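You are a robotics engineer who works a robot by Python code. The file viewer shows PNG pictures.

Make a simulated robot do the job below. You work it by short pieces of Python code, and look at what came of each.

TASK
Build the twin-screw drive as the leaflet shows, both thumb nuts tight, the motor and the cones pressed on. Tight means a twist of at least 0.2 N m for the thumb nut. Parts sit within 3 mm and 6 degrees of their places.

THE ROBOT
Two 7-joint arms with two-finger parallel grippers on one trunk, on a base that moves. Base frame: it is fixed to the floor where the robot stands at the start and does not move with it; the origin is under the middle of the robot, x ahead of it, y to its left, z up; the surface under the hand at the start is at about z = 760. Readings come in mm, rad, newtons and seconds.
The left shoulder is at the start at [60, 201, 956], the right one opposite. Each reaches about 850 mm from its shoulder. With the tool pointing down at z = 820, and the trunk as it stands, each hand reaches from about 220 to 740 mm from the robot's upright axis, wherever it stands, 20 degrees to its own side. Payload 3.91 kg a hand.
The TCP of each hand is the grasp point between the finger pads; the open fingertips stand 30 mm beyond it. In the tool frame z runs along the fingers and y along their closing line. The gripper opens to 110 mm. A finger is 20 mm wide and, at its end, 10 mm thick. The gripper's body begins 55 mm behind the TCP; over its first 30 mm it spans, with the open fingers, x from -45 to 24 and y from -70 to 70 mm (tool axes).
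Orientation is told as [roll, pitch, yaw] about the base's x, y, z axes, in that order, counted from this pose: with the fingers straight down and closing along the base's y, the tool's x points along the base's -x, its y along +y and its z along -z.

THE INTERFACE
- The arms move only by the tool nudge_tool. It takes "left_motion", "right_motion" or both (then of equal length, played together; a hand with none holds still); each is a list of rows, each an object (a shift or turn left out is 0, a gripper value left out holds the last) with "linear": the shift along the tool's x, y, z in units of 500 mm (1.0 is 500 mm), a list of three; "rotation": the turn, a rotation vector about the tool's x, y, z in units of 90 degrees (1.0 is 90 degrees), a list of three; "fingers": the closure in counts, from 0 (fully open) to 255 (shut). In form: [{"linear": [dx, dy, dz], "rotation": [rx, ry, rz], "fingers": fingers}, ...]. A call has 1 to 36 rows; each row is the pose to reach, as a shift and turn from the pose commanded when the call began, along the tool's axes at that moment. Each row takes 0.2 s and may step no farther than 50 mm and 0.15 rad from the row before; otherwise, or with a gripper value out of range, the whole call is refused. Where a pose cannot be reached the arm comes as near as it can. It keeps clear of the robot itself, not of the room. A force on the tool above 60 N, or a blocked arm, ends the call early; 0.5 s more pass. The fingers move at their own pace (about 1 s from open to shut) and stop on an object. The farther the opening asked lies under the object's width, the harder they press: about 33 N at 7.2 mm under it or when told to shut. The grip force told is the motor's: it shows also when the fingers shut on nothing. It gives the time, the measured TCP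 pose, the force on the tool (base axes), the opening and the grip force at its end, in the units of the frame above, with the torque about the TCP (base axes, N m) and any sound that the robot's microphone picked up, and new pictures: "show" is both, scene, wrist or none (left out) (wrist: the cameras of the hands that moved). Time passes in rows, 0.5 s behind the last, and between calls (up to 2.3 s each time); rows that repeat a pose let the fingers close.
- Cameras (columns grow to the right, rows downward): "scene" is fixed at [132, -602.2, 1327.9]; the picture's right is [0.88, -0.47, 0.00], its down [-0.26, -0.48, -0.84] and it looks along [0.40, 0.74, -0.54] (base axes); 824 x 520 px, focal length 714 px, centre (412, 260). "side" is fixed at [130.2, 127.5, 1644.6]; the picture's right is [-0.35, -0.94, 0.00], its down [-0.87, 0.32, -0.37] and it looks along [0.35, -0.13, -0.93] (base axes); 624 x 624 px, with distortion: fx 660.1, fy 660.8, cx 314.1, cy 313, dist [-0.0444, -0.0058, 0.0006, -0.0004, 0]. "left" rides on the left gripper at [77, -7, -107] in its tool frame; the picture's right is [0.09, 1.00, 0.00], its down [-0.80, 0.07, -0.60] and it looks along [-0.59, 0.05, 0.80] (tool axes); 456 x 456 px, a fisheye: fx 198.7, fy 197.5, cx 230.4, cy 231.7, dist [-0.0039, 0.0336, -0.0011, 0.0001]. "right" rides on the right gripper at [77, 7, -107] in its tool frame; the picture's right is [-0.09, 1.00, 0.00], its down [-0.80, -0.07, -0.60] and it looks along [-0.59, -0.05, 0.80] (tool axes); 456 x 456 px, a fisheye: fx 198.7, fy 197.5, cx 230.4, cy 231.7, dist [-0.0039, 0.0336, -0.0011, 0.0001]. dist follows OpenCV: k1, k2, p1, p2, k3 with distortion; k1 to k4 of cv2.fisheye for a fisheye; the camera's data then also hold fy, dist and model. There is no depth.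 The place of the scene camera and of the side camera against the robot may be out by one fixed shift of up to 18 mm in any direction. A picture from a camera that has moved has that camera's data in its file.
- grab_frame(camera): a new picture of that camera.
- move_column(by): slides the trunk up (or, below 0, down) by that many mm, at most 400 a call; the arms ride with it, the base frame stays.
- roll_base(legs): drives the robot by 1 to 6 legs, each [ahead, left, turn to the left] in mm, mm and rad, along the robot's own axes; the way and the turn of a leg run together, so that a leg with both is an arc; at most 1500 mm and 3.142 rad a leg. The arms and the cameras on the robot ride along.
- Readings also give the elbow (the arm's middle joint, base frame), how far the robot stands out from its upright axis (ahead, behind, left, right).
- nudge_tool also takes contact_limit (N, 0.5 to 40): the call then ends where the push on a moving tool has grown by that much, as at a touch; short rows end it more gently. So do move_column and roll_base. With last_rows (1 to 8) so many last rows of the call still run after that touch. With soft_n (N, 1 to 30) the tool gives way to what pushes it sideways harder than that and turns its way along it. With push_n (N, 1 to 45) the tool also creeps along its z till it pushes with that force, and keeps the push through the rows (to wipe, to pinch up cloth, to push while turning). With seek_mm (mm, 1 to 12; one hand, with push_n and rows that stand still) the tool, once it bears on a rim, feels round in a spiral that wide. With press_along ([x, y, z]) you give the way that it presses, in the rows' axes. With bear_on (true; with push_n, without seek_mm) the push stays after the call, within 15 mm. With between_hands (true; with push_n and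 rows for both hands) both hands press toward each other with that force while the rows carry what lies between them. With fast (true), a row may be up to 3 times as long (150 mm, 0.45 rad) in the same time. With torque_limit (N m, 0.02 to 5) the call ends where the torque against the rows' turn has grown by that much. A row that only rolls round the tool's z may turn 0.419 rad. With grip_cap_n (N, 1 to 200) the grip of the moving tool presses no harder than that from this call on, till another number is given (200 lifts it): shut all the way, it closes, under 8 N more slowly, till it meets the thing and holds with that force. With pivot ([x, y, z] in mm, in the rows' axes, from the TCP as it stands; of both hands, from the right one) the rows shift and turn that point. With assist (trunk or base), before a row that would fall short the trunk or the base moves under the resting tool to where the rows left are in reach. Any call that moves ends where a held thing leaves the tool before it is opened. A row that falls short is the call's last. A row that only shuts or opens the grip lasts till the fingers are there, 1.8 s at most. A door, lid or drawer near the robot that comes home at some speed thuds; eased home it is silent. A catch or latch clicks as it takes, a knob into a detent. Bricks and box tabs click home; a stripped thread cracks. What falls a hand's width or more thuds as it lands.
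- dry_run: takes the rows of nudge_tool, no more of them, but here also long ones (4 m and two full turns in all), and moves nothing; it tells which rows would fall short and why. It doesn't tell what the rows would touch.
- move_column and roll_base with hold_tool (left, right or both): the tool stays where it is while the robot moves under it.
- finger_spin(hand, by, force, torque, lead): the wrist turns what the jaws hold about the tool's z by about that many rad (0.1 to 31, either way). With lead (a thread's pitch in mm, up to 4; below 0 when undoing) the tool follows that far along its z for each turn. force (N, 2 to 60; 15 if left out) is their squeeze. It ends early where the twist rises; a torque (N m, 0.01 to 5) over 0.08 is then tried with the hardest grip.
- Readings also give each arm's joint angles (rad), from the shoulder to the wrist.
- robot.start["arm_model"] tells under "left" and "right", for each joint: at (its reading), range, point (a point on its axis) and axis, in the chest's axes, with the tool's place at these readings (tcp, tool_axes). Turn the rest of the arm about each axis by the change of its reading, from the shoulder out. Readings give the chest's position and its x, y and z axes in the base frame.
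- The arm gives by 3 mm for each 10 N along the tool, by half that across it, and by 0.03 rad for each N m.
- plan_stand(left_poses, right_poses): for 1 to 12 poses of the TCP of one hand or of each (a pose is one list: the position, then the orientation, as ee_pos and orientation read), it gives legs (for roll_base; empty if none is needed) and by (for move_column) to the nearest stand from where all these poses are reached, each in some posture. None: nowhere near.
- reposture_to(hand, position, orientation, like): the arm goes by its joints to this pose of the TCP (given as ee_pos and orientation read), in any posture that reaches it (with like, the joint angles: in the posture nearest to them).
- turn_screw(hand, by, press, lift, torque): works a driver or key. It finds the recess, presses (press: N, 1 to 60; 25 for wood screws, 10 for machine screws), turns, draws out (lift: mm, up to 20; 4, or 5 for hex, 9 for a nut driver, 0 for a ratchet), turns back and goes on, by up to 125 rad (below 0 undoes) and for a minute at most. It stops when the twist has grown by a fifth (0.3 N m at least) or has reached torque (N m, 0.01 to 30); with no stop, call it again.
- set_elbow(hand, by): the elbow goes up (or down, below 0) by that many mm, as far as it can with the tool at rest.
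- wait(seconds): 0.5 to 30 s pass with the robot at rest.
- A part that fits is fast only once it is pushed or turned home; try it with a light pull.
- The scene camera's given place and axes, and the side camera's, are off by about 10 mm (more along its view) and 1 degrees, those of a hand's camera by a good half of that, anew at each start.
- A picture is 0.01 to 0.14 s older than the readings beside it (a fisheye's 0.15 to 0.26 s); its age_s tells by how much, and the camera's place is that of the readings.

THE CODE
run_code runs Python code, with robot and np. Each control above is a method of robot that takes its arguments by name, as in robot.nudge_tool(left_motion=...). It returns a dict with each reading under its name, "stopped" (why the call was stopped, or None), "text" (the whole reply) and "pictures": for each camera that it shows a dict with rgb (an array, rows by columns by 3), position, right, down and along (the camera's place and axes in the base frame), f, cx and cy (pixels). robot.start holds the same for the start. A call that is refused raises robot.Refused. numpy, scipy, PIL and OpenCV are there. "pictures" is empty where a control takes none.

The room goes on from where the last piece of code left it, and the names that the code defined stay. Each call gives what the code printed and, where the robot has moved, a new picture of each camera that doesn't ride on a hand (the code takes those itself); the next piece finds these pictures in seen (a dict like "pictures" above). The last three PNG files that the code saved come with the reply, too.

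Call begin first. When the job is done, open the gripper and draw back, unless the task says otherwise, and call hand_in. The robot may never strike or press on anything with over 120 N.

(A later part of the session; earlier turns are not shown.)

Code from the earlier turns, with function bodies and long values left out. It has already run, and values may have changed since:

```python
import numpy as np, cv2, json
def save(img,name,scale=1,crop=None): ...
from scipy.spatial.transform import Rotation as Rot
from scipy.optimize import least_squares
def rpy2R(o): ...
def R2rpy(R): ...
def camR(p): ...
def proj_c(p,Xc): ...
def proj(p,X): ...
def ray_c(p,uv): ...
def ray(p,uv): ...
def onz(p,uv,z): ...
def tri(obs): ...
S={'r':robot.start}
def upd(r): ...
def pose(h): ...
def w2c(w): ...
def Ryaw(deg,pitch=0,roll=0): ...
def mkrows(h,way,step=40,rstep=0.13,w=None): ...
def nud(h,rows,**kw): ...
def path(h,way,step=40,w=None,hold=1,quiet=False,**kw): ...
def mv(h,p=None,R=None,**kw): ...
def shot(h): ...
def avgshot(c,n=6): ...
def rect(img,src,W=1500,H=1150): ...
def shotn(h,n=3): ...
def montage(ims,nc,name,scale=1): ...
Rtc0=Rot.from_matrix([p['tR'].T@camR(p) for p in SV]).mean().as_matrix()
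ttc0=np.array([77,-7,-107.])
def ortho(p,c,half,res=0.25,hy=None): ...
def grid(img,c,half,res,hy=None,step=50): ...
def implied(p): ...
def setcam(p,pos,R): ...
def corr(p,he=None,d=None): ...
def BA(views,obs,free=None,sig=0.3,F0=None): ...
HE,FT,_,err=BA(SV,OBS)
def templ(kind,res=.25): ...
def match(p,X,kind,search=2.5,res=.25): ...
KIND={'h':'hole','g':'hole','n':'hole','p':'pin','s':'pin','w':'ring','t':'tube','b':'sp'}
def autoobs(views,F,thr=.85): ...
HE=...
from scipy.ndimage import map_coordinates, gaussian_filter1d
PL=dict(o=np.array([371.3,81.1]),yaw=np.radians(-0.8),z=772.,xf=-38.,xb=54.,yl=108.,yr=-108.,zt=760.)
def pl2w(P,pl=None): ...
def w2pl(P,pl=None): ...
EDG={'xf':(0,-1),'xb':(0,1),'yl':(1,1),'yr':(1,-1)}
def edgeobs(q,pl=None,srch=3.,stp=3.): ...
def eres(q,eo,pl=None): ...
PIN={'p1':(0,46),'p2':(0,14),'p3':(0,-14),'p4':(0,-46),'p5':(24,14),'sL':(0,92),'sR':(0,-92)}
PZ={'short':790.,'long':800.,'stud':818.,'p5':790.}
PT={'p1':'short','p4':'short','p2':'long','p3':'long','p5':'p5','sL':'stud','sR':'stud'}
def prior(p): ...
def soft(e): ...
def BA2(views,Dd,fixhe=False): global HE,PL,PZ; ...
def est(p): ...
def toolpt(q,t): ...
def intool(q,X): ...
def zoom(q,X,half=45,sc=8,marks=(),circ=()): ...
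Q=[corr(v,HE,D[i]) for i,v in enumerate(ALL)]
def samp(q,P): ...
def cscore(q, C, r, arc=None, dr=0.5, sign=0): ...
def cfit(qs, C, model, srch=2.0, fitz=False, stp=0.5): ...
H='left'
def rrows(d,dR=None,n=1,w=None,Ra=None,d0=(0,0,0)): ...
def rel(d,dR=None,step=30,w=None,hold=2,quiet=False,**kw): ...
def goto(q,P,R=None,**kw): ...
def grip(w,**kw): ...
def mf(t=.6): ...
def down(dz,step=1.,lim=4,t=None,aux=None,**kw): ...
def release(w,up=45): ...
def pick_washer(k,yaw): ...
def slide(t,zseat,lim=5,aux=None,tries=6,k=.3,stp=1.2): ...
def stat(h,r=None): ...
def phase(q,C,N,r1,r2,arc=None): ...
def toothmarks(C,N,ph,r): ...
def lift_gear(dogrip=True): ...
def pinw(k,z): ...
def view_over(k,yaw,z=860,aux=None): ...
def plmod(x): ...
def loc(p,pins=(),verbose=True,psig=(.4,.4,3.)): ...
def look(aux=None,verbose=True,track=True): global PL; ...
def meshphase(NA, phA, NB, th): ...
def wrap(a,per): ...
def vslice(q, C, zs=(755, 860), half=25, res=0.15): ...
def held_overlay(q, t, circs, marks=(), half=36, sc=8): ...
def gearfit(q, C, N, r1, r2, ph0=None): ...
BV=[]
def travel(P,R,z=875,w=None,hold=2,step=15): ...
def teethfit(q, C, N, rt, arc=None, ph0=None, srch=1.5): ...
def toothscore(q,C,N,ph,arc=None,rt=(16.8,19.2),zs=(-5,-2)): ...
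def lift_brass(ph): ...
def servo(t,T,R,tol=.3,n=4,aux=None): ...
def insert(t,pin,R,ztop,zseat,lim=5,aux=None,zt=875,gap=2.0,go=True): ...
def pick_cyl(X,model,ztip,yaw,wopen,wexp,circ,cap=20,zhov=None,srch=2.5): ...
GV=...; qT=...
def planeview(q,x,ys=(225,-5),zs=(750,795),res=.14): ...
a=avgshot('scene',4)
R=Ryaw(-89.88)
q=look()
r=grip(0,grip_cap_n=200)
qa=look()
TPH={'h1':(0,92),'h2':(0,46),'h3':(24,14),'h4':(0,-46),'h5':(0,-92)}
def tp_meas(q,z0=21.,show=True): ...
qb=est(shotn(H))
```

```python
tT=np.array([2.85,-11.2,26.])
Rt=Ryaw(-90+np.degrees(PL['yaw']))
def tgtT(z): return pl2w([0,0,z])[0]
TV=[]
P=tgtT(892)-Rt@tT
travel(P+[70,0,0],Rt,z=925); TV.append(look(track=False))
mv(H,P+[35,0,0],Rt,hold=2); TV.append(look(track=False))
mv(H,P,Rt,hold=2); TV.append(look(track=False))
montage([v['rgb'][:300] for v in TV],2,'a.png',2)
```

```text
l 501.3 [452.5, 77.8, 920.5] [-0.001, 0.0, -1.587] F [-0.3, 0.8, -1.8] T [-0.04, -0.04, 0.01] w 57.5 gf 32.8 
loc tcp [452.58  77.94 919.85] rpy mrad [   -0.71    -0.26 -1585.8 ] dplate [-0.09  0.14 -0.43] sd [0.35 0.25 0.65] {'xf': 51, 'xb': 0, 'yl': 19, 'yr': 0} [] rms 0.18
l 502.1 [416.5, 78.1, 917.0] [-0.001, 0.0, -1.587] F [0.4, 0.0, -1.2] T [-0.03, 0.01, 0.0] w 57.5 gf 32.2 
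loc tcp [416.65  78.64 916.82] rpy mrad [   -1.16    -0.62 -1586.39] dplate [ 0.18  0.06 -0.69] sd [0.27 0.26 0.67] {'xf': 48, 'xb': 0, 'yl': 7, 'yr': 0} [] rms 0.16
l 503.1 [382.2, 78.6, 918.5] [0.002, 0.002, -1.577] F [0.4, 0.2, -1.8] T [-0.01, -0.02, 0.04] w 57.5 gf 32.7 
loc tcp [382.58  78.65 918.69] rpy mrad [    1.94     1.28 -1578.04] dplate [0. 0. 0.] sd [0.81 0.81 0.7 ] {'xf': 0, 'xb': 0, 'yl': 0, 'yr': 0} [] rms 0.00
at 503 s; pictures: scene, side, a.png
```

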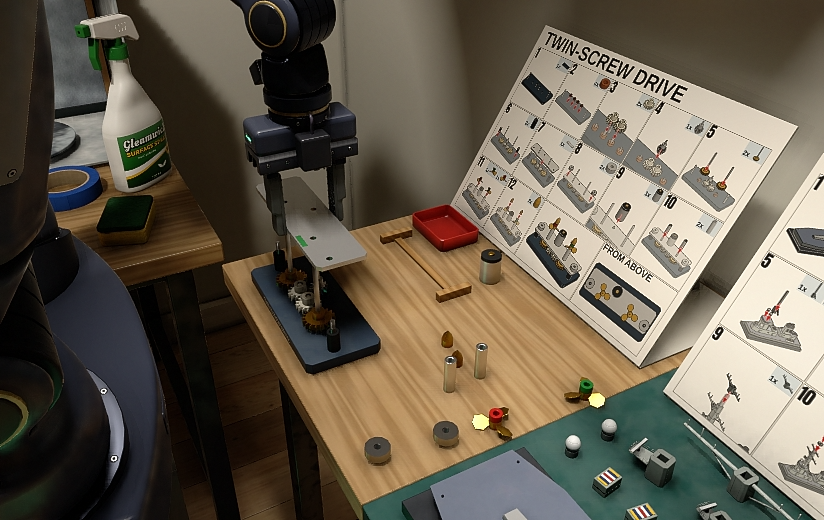

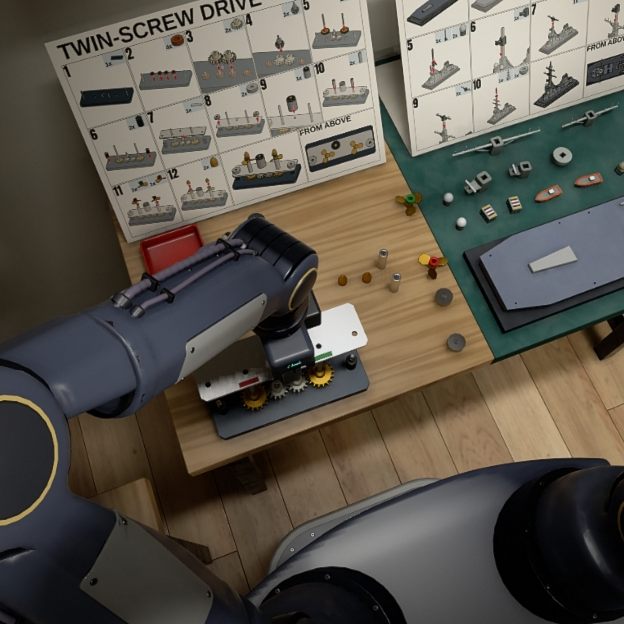

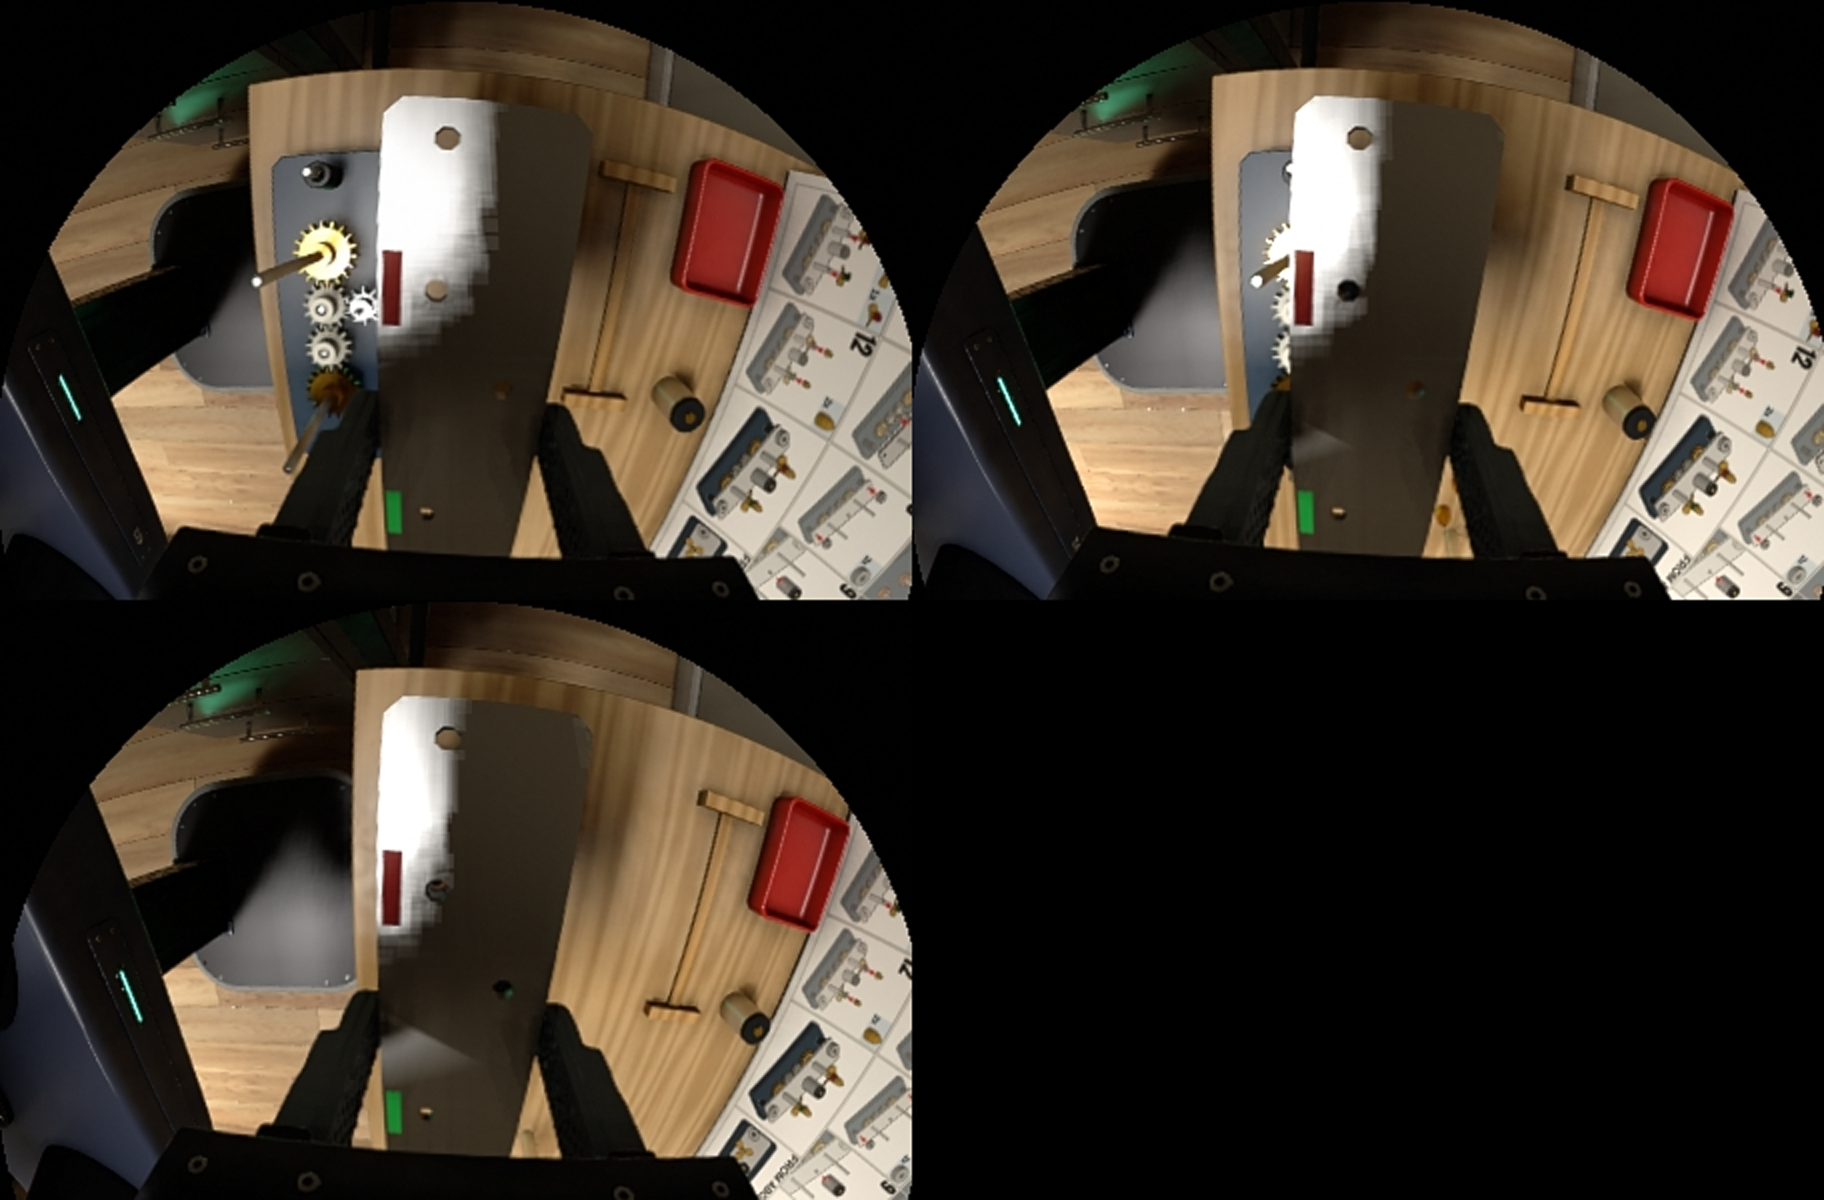

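```python
LN={'front':dict(ax=0,c=308.5,m=0.,t=(-190,232),t0=80,z=760.,sg=1),'left':dict(ax=1,c=240.,m=0.,t=(315,650),t0=450,z=760.,sg=-1),'leaf':dict(ax=0,c=665.,m=0.,t=(-170,110),t0=0,z=760.,sg=1)}
def lineobs(q,srch=2.5,LNs=None,stp=4.,thr=14):
    out=[]
    for nm,L in (LNs or LN).items():
        ts=np.arange(*L['t'],stp); ns=np.arange(-srch-2,srch+2.01,.2); al=np.array([-1.5,-.75,0,.75,1.5]); ax=L['ax']
        T_,N_,A_=np.meshgrid(ts,ns,al,indexing='ij'); P=np.zeros(T_.shape+(3,)); P[...,ax]=L['c']+L['m']*(T_+A_-L['t0'])+N_; P[...,1-ax]=T_+A_; P[...,2]=L['z']
        if nm=='front' and q['position'][0]<L['c']+5: continue
        if nm=='left' and q['position'][1]>L['c']-5: continue
        v=samp(q,P).mean(2); uv=proj(q,P[:,len(ns)//2,2]); 
        for a,t in enumerate(ts):
            if np.hypot(*(uv[a]-228))>218 or uv[a,1]>262: continue
            s=(v[a,:,2] if nm=='leaf' else v[a].mean(1))*L['sg']; g=gaussian_filter1d(s,3,order=1); g[:10]=0; g[-10:]=0; j=g.argmax()
            if j<=10 or j>=len(ns)-11: continue
            lo=s[j-10:j-7].mean(); hi=s[j+8:j+11].mean()
            if hi-lo<thr: continue
            n=ns[j]+.2*.5*(g[j-1]-g[j+1])/(g[j-1]-2*g[j]+g[j+1])
            X=np.zeros(3); X[ax]=L['c']+L['m']*(t-L['t0'])+n; X[1-ax]=t; X[2]=L['z']; out.append((nm,proj(q,X)[0]))
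    return out
def lres(q,lo):
    if not lo: return np.zeros(0)
    P=onz(q,np.array([o[1] for o in lo]),760.); return np.array([p[LN[n]['ax']]-LN[n]['c']-LN[n]['m']*(p[1-LN[n]['ax']]-LN[n]['t0']) for (n,_),p in zip(lo,P)])
VS=Q[:15]+[Q[17],GV[0],qT]
for srch in (5,2):
    dat={n:[] for n in LN}
    for q in VS:
        for n,uv in lineobs(q,srch): dat[n].append(onz(q,uv,760.)[0])
    for n,L in LN.items():
        P=np.array(dat[n]); ax=L['ax']; s=least_squares(lambda x:P[:,ax]-x[0]-x[1]*(P[:,1-ax]-L['t0']),[L['c'],0],loss='cauchy',f_scale=.3); L['c'],L['m']=s.x
        print(n,len(P),s.x[0],s.x[1]*1e3,np.median(np.abs(s.fun)))
for i,q in enumerate(VS+TV):
    lo=lineobs(q); e=lres(q,lo); print(i,{n:(int(m.sum()),round(float(np.median(e[m])),2),round(float(e[m].std()),2)) for n in LN for m in [np.array([o[0]==n for o in lo],bool)] if m.sum()>3})
```

```text
front 910 311.75683928478753 -3.737099350671141 0.29348971169740445
left 687 242.48364294848733 1.108414031543502 0.23732292732886762
leaf 45 666.0795167760635 11.924341101383279 3.3779940032712106
front 899 311.7674584266661 -3.8967711850068585 0.2860434030327451
left 675 242.48399732678521 1.069379312473447 0.23793829126417762
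leaf 15 665.8227307208967 18.940884262955294 0.6036438730790752
0 {'front': (47, 0.3, 0.42), 'left': (30, -0.17, 0.46)}
1 {'front': (58, 0.05, 0.45), 'left': (37, -0.41, 0.16)}
2 {'front': (74, -0.02, 0.34), 'left': (61, -0.08, 0.23)}
3 {'front': (70, -0.21, 0.33), 'left': (22, 0.02, 0.24)}
4 {'front': (72, -0.16, 0.32)}
5 {'front': (57, 0.26, 0.39), 'left': (57, 0.13, 0.19)}
6 {'front': (47, 0.38, 0.26), 'left': (41, -0.37, 0.29)}
7 {'front': (30, 0.54, 0.54), 'left': (37, 0.22, 0.32)}
8 {'left': (49, 0.08, 0.24)}
9 {'front': (39, 0.02, 0.29), 'left': (42, -0.12, 0.17), 'leaf': (5, -1.45, 1.0)}
10 {'front': (73, -0.25, 0.3), 'left': (49, 0.49, 0.39)}
11 {'front': (43, 0.21, 0.39)}
12 {'front': (97, -0.33, 0.3)}
13 {'left': (59, 0.04, 0.17), 'leaf': (6, 0.49, 0.71)}
14 {'front': (64, -0.26, 0.47), 'left': (22, 0.07, 0.2)}
15 {'front': (47, 0.3, 0.24), 'left': (57, 0.16, 0.38), 'leaf': (5, -1.38, 0.76)}
16 {'front': (63, -0.07, 0.46), 'left': (64, 0.25, 0.23)}
17 {'front': (24, 0.31, 0.92), 'left': (48, -0.51, 0.26)}
18 {'front': (50, -0.08, 0.25), 'left': (56, -0.35, 0.38)}
19 {'front': (42, 0.01, 0.28), 'left': (53, -0.58, 0.35)}
20 {'front': (52, -0.96, 0.47), 'left': (48, 0.37, 0.31)}
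at 503 s; pictures: none, as the robot has not moved
```

```python
save(np.hstack([grid(ortho(v,[650,0,760],40,.25,110),[650,0],40,.25,110,step=10) for v in (TV[0],BV[1])]),'a.png')
for v in TV[:2]:
    for k in('p1','p4'):
        P,sc,ct=match(v,pinw(k,874),'pin',search=2.5); print(k,None if P is None else w2pl(P),sc,ct)
save(np.hstack([zoom(v,pinw(k,874),12,14,[pinw(k,874)],[(pinw(k,874),2),(pinw(k,873),3)]) for v,k in((TV[0],'p1'),(TV[0],'p4'),(TV[1],'p1'),(TV[2],'p1'))]),'b.png')
```

```text
p1 [[ -0.68  45.96 874.  ]] 0.8875883221626282 219.0
p4 None 0 0
p1 [[  0.35  45.45 874.  ]] 0.8537423610687256 202.6666717529297
p4 None 0 0
at 503 s; pictures: a.png, b.png
```

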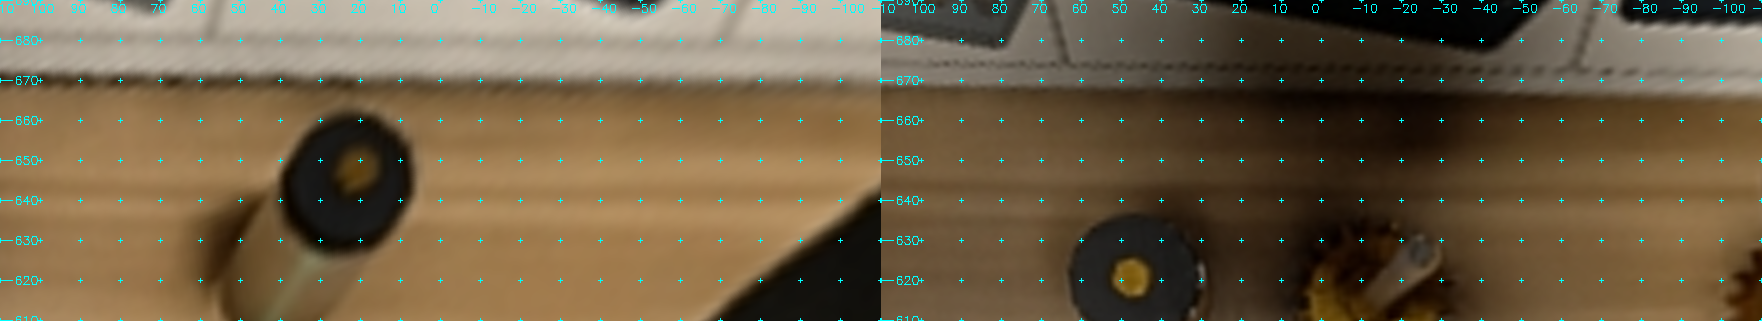

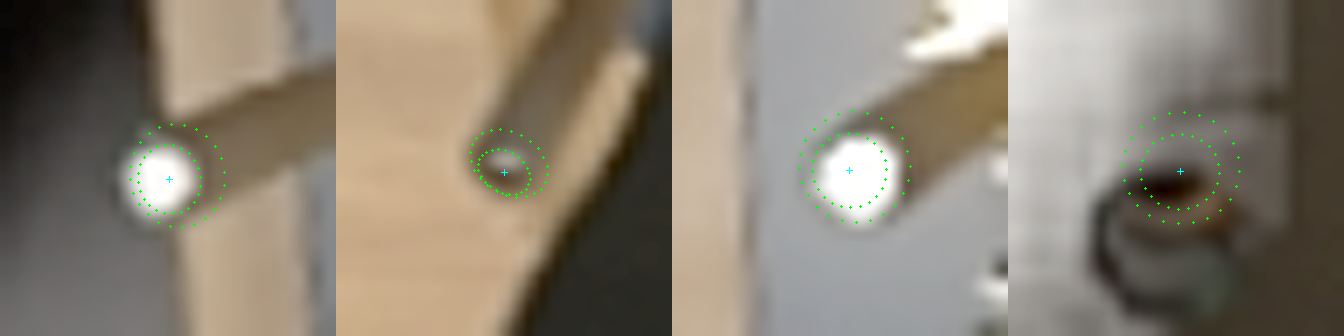

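```python
def lres(q,lo):
    if not lo: return np.zeros(0)
    P=onz(q,np.array([o[1] for o in lo]),np.array([LN[o[0]]['z'] for o in lo])); 
    ax=np.array([LN[o[0]]['ax'] for o in lo]); i=np.arange(len(lo))
    return P[i,ax]-np.array([LN[o[0]]['c'] for o in lo])-np.array([LN[o[0]]['m'] for o in lo])*(P[i,1-ax]-np.array([LN[o[0]]['t0'] for o in lo]))
L=LN['leaf']; L.update(c=667.,m=.01,z=762.)
for it in range(2):
    VV=VS+BV+TV; ob_=[(q,[o for o in lineobs(q,4 if it==0 else 2.5) if o[0]=='leaf']) for q in VV]
    def f(x):
        L['c'],L['m'],L['z']=x; return np.concatenate([lres(q,lo) for q,lo in ob_])
    s=least_squares(f,[L['c'],L['m'],L['z']],loss='cauchy',f_scale=.4); f(s.x); print(s.x,len(s.fun),np.median(abs(s.fun)))
LW={'front':.25/.3,'left':.25/.3,'leaf':.2/.6}
def loc(p,pins=(),verbose=True,psig=(.3,.3,2.),lines=True):
    pr=prior(p); x=np.r_[pr,0,0,0]; sg=np.array([.7,.7,.7,1.3,1.3,3.5,*psig]); x0=x.copy()
    for it in range(2):
        q=corr(p,HE,x[:6]); pl=plmod(x[6:]); eo=[o for o in edgeobs(q,pl) if not o[1]]; po=[]; lo=lineobs(q) if lines else []
        lw=np.array([LW[o[0]] for o in lo])
        for k in pins:
            X=pl2w([*PIN[k],PZ[PT[k]]],pl)[0] if k in PIN else FT[k]
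            P,sc,ct=match(q,X,KIND[k[0]],search=2.5)
            if P is not None and sc>.86 and ct>(90 if k in PIN else 45): po.append((k,proj(q,P)[0]))
        def f(x):
            q=corr(p,HE,x[:6]); pl=plmod(x[6:]); res=[(x-x0)/sg,soft(eres(q,eo,pl)/.12)*.35,soft(lres(q,lo)/.3)*.3*lw]
            if po:
                X=np.array([pl2w([*PIN[k],PZ[PT[k]]],pl)[0] if k in PIN else FT[k] for k,_ in po])
                res.append(soft((proj(q,X)-np.array([b for _,b in po])).ravel()/.18))
            return np.concatenate(res)
        s=least_squares(f,x); x=s.x
    pl=plmod(x[6:]); q=corr(p,HE,x[:6]); q['d']=x[:6]; q['pl']=pl; e=eres(q,eo,pl); q['dpl']=x[6:]; q['raw']=p
    C=np.linalg.inv(s.jac.T@s.jac); dd=q['ip'][:2]-pl['o']
    J=np.c_[np.eye(3),np.array([[0,-30,0],[30,0,0],[0,0,0]])*1e-3,-np.array([[1,0,-dd[1]*1e-3],[0,1,dd[0]*1e-3],[0,0,0]])]
    q['sd']=np.sqrt(np.diag(J@C@J.T))
    if verbose: print('loc tcp',q['ip'],'rpy mrad',R2rpy(q['iR'])*1e3,'dplate',x[6:],'sd',q['sd'],{k:sum(o[0]==k for o in eo+lo) for k in list(EDG)+list(LN)},[k for k,_ in po],'rms %.2f'%(e.std() if len(e) else 0))
    return q
def raw(q):
    # undo the correction, to get the picture's reported camera back
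    d=q['d']; tR=Rot.from_rotvec(-d[3:]*1e-3).as_matrix()@q['iR']; tp=q['ip']-d[:3]
    return setcam(q,tp+tR@ttc0,tR@Rtc0)
TV2=[loc(raw(v)) for v in TV]
for v in TV2[:2]:
    P,sc,ct=match(v,pinw('p1',874),'pin',search=2.5); print(w2pl(P),sc,ct)
print(tri([(v,proj(v,match(v,pinw('p1',874),'pin',search=2.5)[0])[0]) for v in TV2[:2]]),pinw('p1',874))
q=TV2[2]
for k in('h1','h2','h4','h5'): print(k,w2pl(toolpt(q,tT+[TPH[k][1],TPH[k][0],0])))
```

```text
[665.83   0.01 765.66] 647 0.2872745892187154
[665.75   0.01 765.95] 768 0.3677728019392128
loc tcp [452.69  78.   919.94] rpy mrad [   -0.87     0.29 -1586.48] dplate [-0.04  0.34 -0.68] sd [0.26 0.23 0.31] {'xf': 51, 'xb': 0, 'yl': 19, 'yr': 0, 'front': 50, 'left': 57, 'leaf': 51} [] rms 0.18
loc tcp [416.69  78.93 917.12] rpy mrad [   -0.95    -0.28 -1585.71] dplate [0.15 0.3  0.03] sd [0.23 0.25 0.34] {'xf': 48, 'xb': 0, 'yl': 7, 'yr': 0, 'front': 42, 'left': 53, 'leaf': 51} [] rms 0.16
loc tcp [383.3   78.75 917.7 ] rpy mrad [    1.62     1.46 -1579.03] dplate [-0.26  0.    0.84] sd [0.4  0.43 0.41] {'xf': 2, 'xb': 0, 'yl': 0, 'yr': 0, 'front': 53, 'left': 48, 'leaf': 48} [] rms 0.16
[[ -0.61  46.07 874.  ]] 0.8856602311134338 219.0
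[[  0.28  45.67 874.  ]] 0.855893611907959 201.3333282470703
(array([372.59, 127.26, 877.72]), [array([-0. ,  0.2]), array([ 0. , -0.2])]) [371.23 126.73 874.  ]
h1 [[  1.01  93.01 891.82]]
h2 [[  1.29  47.02 891.76]]
h4 [[  1.85 -44.98 891.62]]
h5 [[  2.12 -90.98 891.55]]
at 503 s; pictures: none, as the robot has not moved
```

```python
def tp_err(q,z):
    a=w2pl(toolpt(q,tT+[46,0,0]))[0]; b=w2pl(toolpt(q,tT+[-46,0,0]))[0]
    return a-[0,46,z],b-[0,-46,z]
def tp_servo(z,n=5,tol=.35):
    for it in range(n+1):
        q=look(verbose=False,track=False); a,b=tp_err(q,z); print(' holes off',a,b,'rpy',R2rpy(q['iR'])*1e3)
        if (max(np.hypot(*a[:2]),np.hypot(*b[:2]))<tol and abs(a[2]+b[2])<2) or it==n: break
        e=tgtT(z)-toolpt(q,tT); dy=(a[0]-b[0])/92
        g=1 if it==0 else .65
        if abs(e[2])<.8: e[2]=0
        rel(e*[g,g,1],[0,0,dy*g] if abs(dy)>.002 else None,step=6,hold=2,quiet=True)
    return q
q=tp_servo(878.5)
X=toolpt(q,tT+[46,0,-5])
save(np.hstack([zoom(q,X,12,20,[pinw('p1',874)],[(pinw('p1',874),2),(X,3.4,(255,0,255))]),zoom(q,X,12,20)]),'b.png')
```

```text
holes off [ 1.23  1.02 13.26] [ 1.79  1.02 13.12] rpy [    1.66     1.44 -1579.05]
 holes off [-1.22  0.8  -0.74] [-1.31  0.8  -0.71] rpy [    1.33    -0.31 -1586.12]
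 holes off [-0.84 -0.56 -0.59] [-0.99 -0.56 -0.68] rpy [    2.05     0.97 -1586.7 ]
 holes off [-0.38  0.85  0.29] [-0.55  0.85  0.36] rpy [    1.59    -0.78 -1586.84]
 holes off [-0.01 -0.63 -0.73] [-0.11 -0.63 -0.76] rpy [    2.41     0.24 -1586.14]
 holes off [ 0.33  0.4  -0.9 ] [ 0.24  0.4  -0.88] rpy [    1.86    -0.18 -1586.02]
at 507 s; pictures: scene, side, b.png
```

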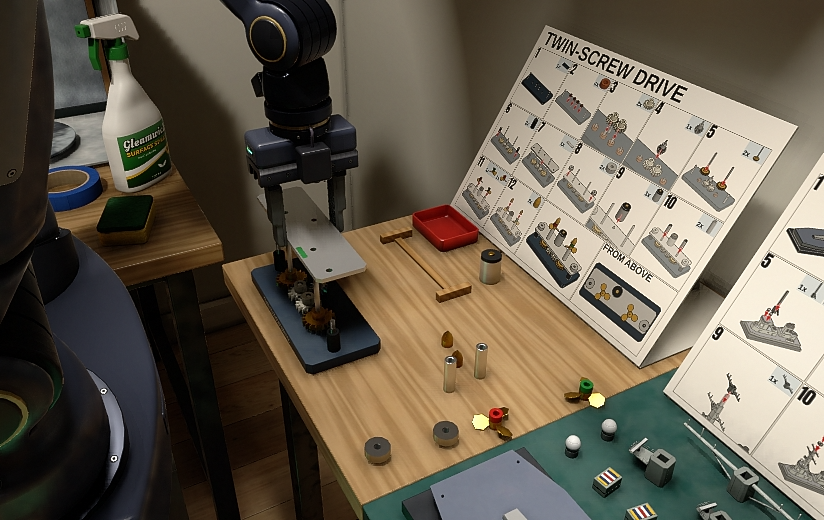

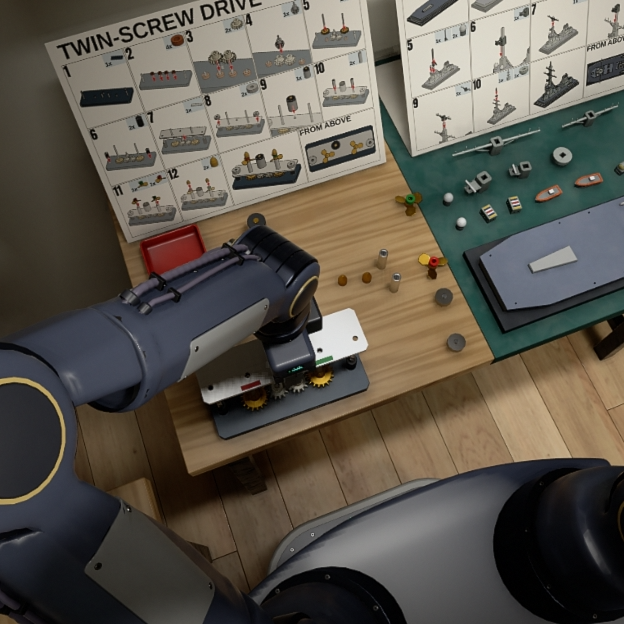

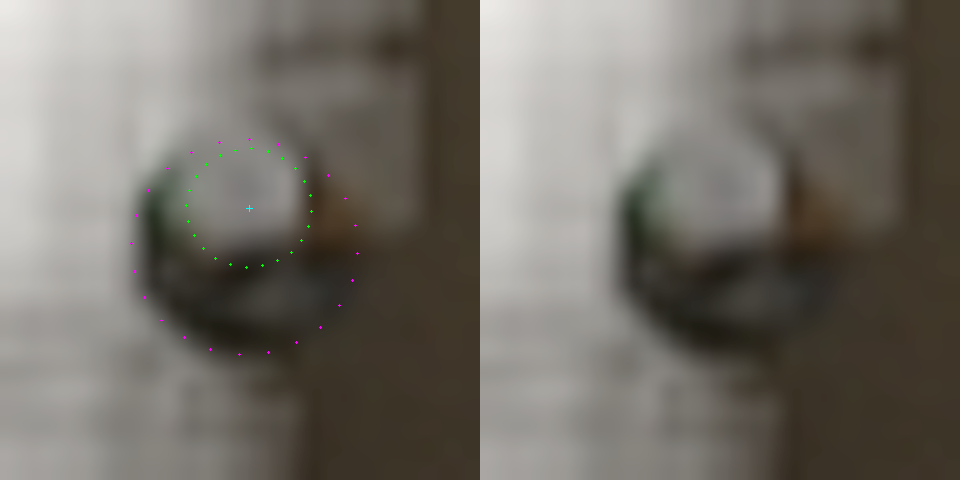

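```python
def tp_down(dz,step=.6,lim=3,dxy=(0,0),dyaw=0):
    r=rel([dxy[0],dxy[1],-dz],[0,0,dyaw] if dyaw else None,step=step,contact_limit=lim,hold=1,quiet=True); F=mf(); q=look(verbose=False,track=False); a,b=tp_err(q,0)
    print(' holes',a,b,'F',F,'T',S['r']['left_torque'],'rpy',R2rpy(q['iR'])*1e3); return r,q
rel([-.4,-.1,0],hold=1,quiet=True)
r,q=tp_down(8)
X=toolpt(q,tT+[46,0,-5]); Y=toolpt(q,tT+[-46,0,-5])
save(np.hstack([zoom(q,X,12,20,[pinw('p1',874)]),zoom(q,Y,12,20,[pinw('p4',874)])]),'b.png')
```

```text
holes [ -0.47  -0.04 870.26] [ -0.56  -0.04 870.22] F [ 0.03  0.44 -1.57] T [0.0, -0.03, 0.04] rpy [    1.82     0.42 -1586.06]
at 511 s; pictures: scene, side, b.png
```

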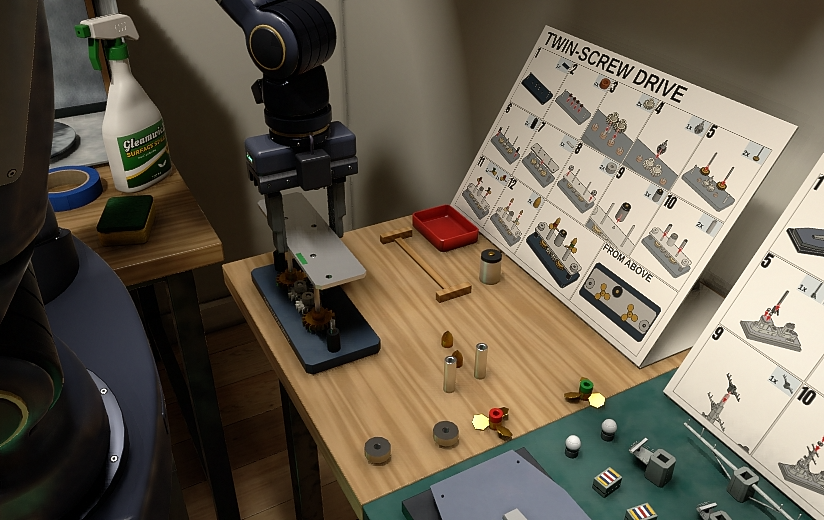

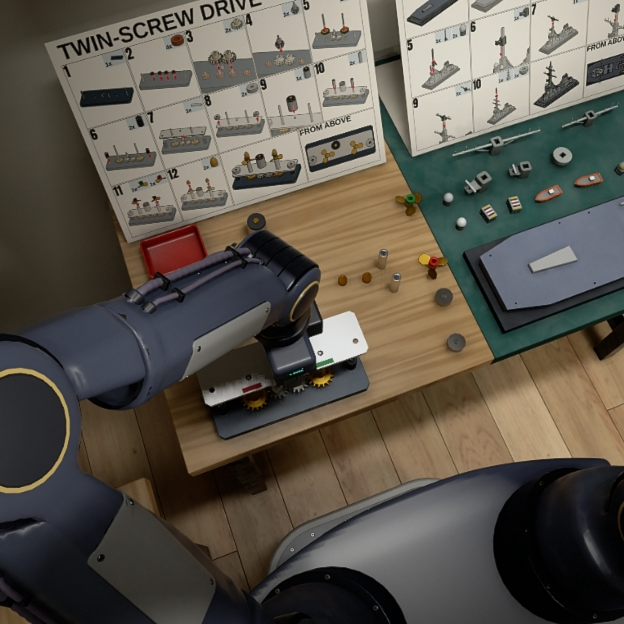

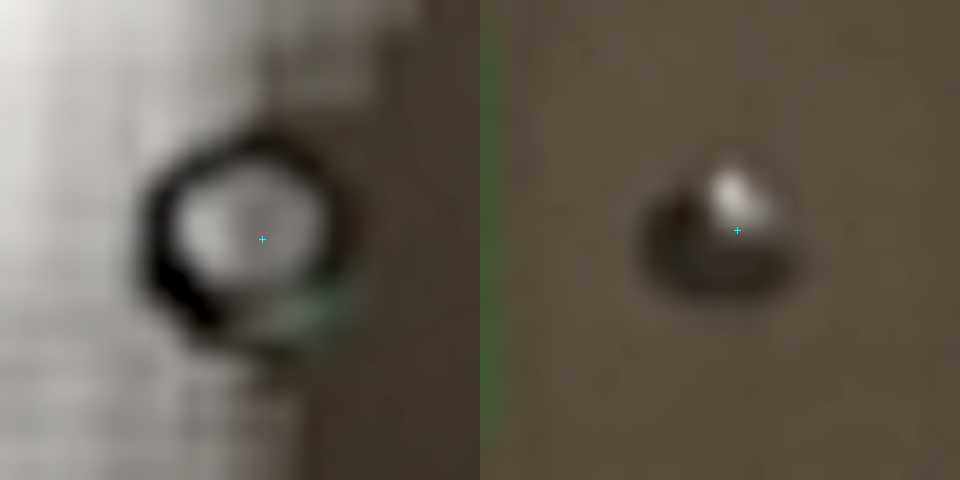

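```python
def tp_go(ztgt,step=1.2,lim=3.5,chunk=14,gain=.5):
    q=look(verbose=False,track=False)
    for i in range(8):
        a,b=tp_err(q,0); z=(a[2]+b[2])/2
        if z<ztgt+.8: break
        e=(tgtT(z)-toolpt(q,tT))[:2]*gain; dy=(a[0]-b[0])/92
        r,q=tp_down(min(chunk,z-ztgt),step,lim,e,dy*.5 if abs(dy)>.002 else 0)
        if r['stopped']: break
    return q
q=tp_go(820)
X=toolpt(q,tT+[92,0,-5]); 
save(q['rgb'],'a.png',2); save(zoom(q,X,12,20,[pinw('sL',817.5)],[(pinw('sL',817.5),2)]),'b.png')
```

```text
holes [ -0.25   0.65 855.91] [ -0.32   0.65 856.01] F [ 0.19 -0.11 -1.35] T [-0.02, 0.0, 0.0] rpy [    1.67    -1.03 -1585.84]
 holes [ -0.25   0.3  842.11] [ -0.38   0.3  842.18] F [ 0.09  0.06 -1.25] T [0.0, -0.02, 0.0] rpy [    1.77    -0.72 -1586.5 ]
 holes [ -0.25  -1.1  827.96] [ -0.38  -1.1  828.01] F [-0.15  0.23 -1.6 ] T [0.01, 0.0, 0.01] rpy [    2.35    -0.52 -1586.54]
 holes [ -0.76  -0.8  820.6 ] [ -0.97  -0.8  820.62] F [ 0.42  0.38 -1.47] T [-0.03, 0.03, -0.03] rpy [    2.81    -0.22 -1587.27]
at 524 s; pictures: scene, side, a.png, b.png
```

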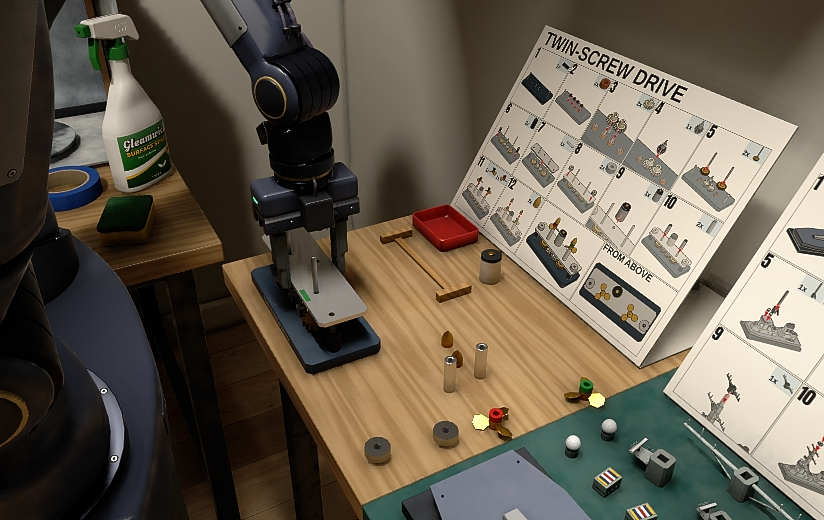

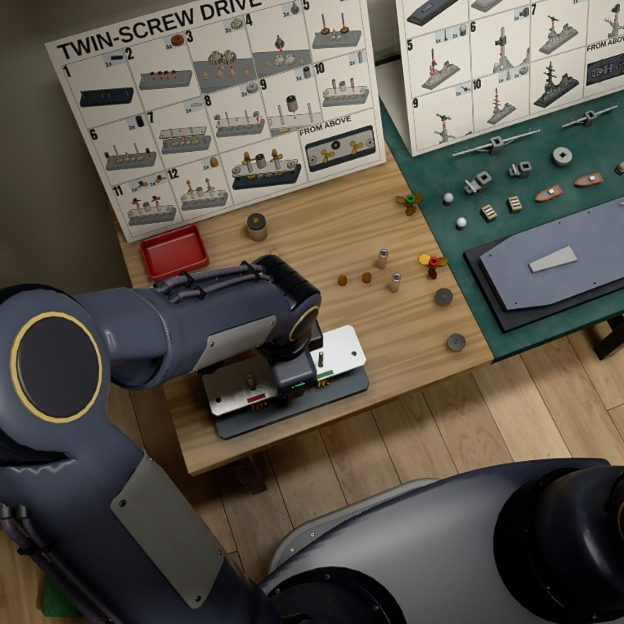

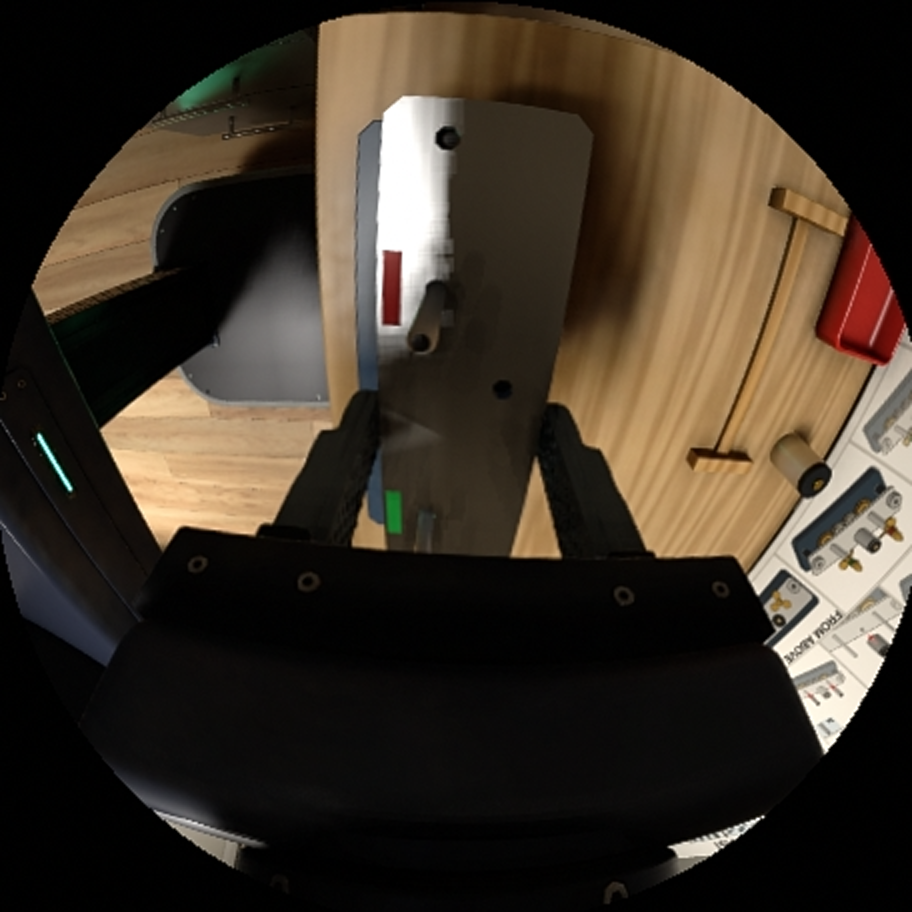

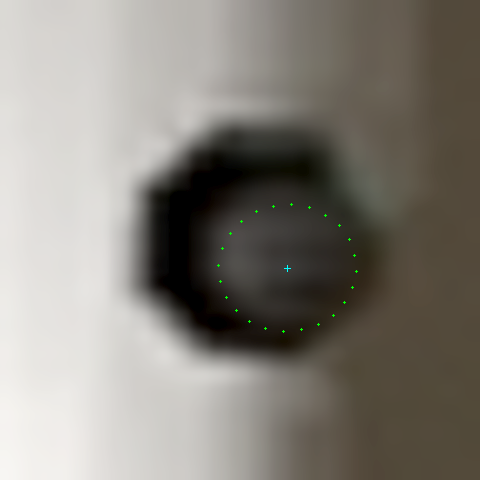

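```python
rel([.6,.6,0],hold=2,quiet=True); q=look(verbose=False,track=False); print(tp_err(q,0))
a,b=tp_err(q,0); e=(tgtT(0)-toolpt(q,tT))[:2]*.5
r,q=tp_down(6,.5,3,e)
if not r['stopped']: r,q=tp_down(6,.5,3,(tgtT(0)-toolpt(q,tT))[:2]*.4)
X=toolpt(q,tT+[92,0,-5]); Y=toolpt(q,tT+[14,24,-5])
save(np.hstack([zoom(q,X,12,20,[pinw('sL',817.5)]),zoom(q,Y,12,20,[pinw('p5',812)])]),'b.png')
```

```text
(array([ -0.06,   0.03, 820.87]), array([ -0.21,   0.03, 820.87]))
 holes [  0.51  -0.45 815.45] [  0.3   -0.45 815.44] F [-0.08  0.44 -1.63] T [0.02, -0.03, -0.03] rpy [    1.61     0.03 -1587.3 ]
 holes [  0.73   0.01 808.73] [  0.6    0.01 808.7 ] F [-1.54  0.34 -1.6 ] T [0.01, 0.05, 0.03] rpy [   -0.76     0.26 -1586.47]
at 532 s; pictures: scene, side, b.png
```

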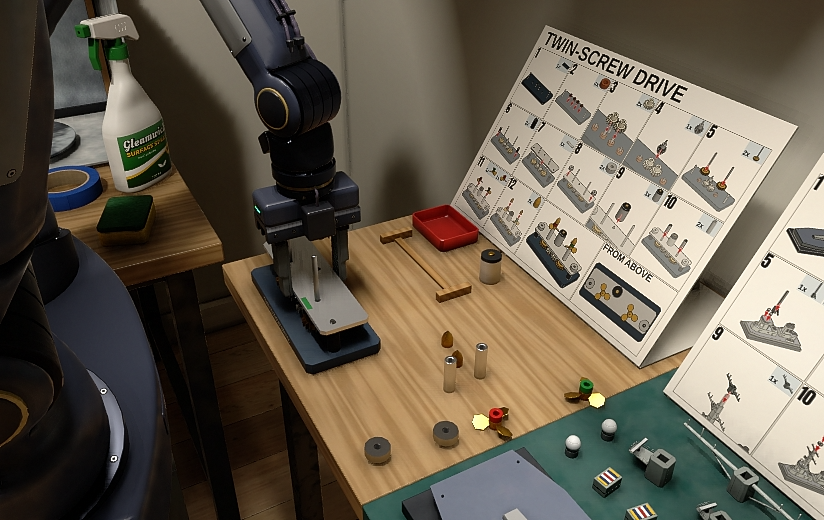

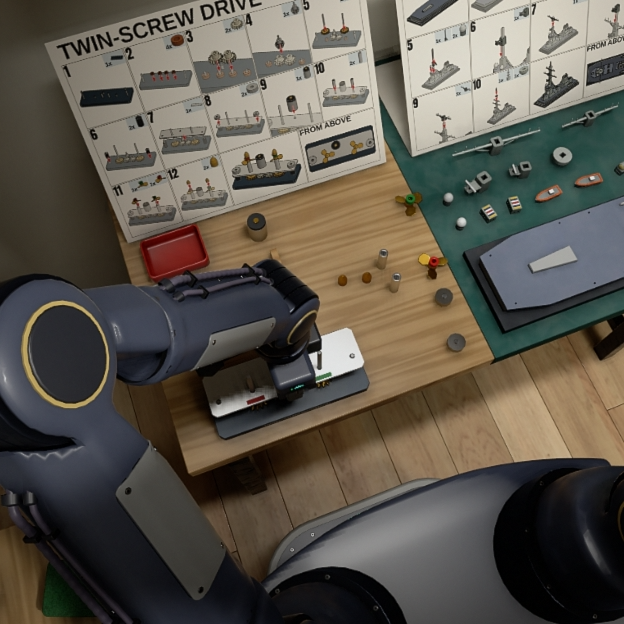

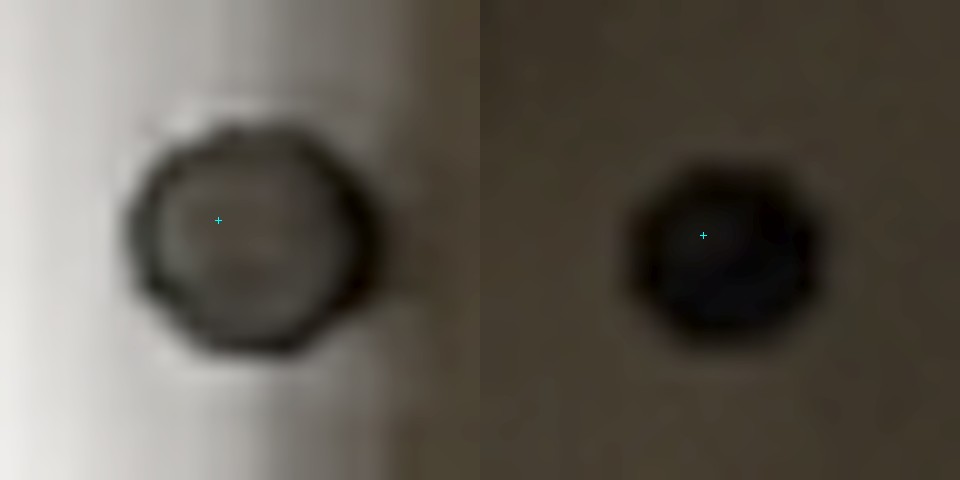

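```python
r,q=tp_down(5.5,.5,3.5,(-.6,0))
if not r['stopped']: r,q=tp_down(5,.5,5,np.clip(mf()[:2]*.2,-.4,.4))
X=toolpt(q,tT+[92,0,-5]); Y=toolpt(q,tT+[14,24,-5])
save(np.hstack([zoom(q,X,16,15,[pinw('sL',817.5)]),zoom(q,Y,16,15,[pinw('p5',812)])]),'b.png')
```

```text
l 534.6 [380.9, 77.7, 831.5] [0.003, -0.002, -1.589] F [0.1, 0.4, -0.8] T [-0.07, 0.01, 0.04] w 57.5 gf 33.1 stopped in row 12 (left hand): the force on the tool changed by as much as was asked
 holes [  0.27  -0.21 805.24] [  0.2   -0.21 805.23] F [ 0.14  0.86 -1.38] T [0.02, -0.01, 0.06] rpy [    0.69     0.08 -1585.81]
at 535 s; pictures: scene, side, b.png
```

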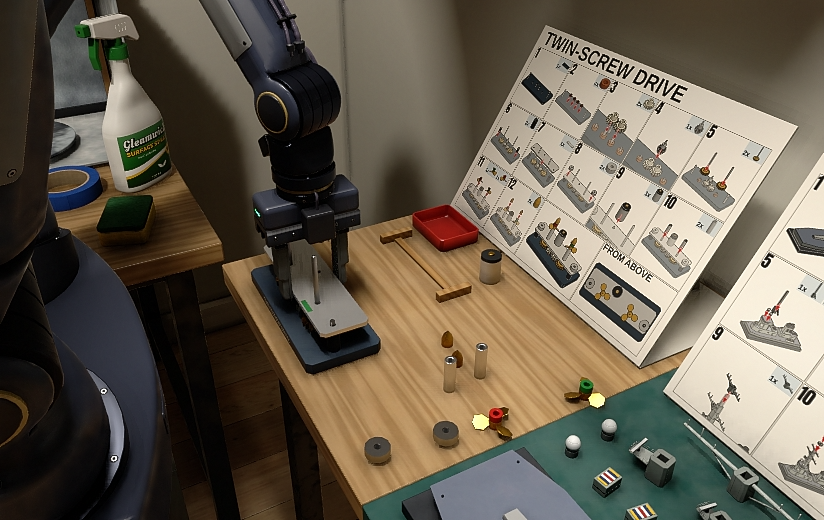

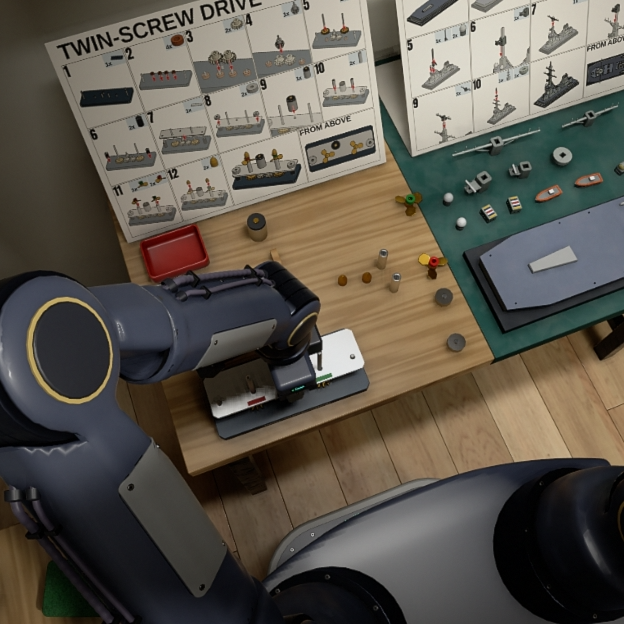

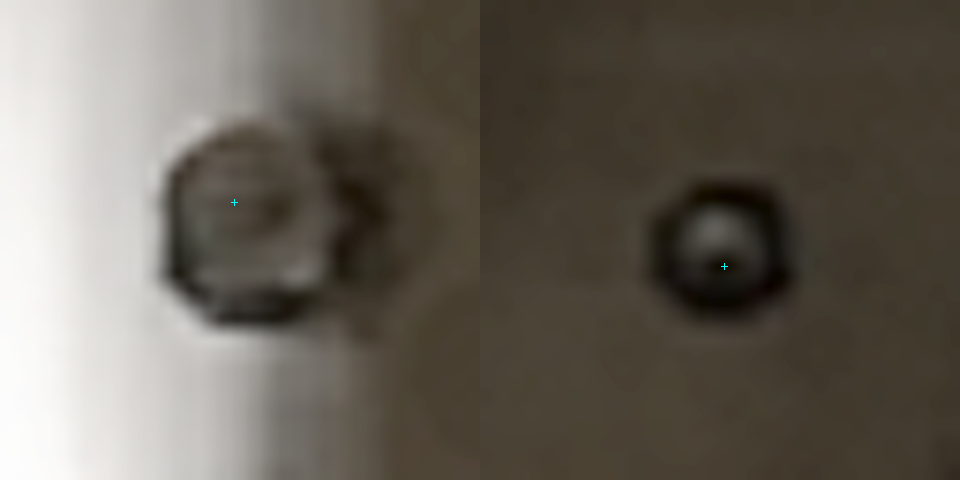

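```python
r,q=tp_down(4,.4,5,(0,.35),.001)
if not r['stopped']: r,q=tp_down(4,.4,5,np.clip(mf()[:2]*.2,-.4,.4))
a=avgshot('scene',3); save((255*(a/255.)**.6).astype(np.uint8),'b.png',7,(245,235,390,380))
```

```text
holes [  0.35   0.68 802.68] [  0.23   0.68 802.77] F [ 0.13 -0.09 -1.5 ] T [0.0, -0.01, -0.01] rpy [    1.39    -0.99 -1586.37]
l 541.3 [381.1, 77.7, 826.8] [-0.001, 0.005, -1.586] F [-0.4, -0.5, -1.9] T [0.0, 0.0, -0.01] w 57.5 gf 32.5 stopped in row 9 (left hand): the force on the tool changed by as much as was asked
 holes [  0.49   0.4  801.23] [  0.47   0.4  800.78] F [-0.53 -0.37 -0.92] T [0.06, 0.06, 0.06] rpy [    5.65     4.89 -1585.24]
at 542 s; pictures: scene, side, b.png
```

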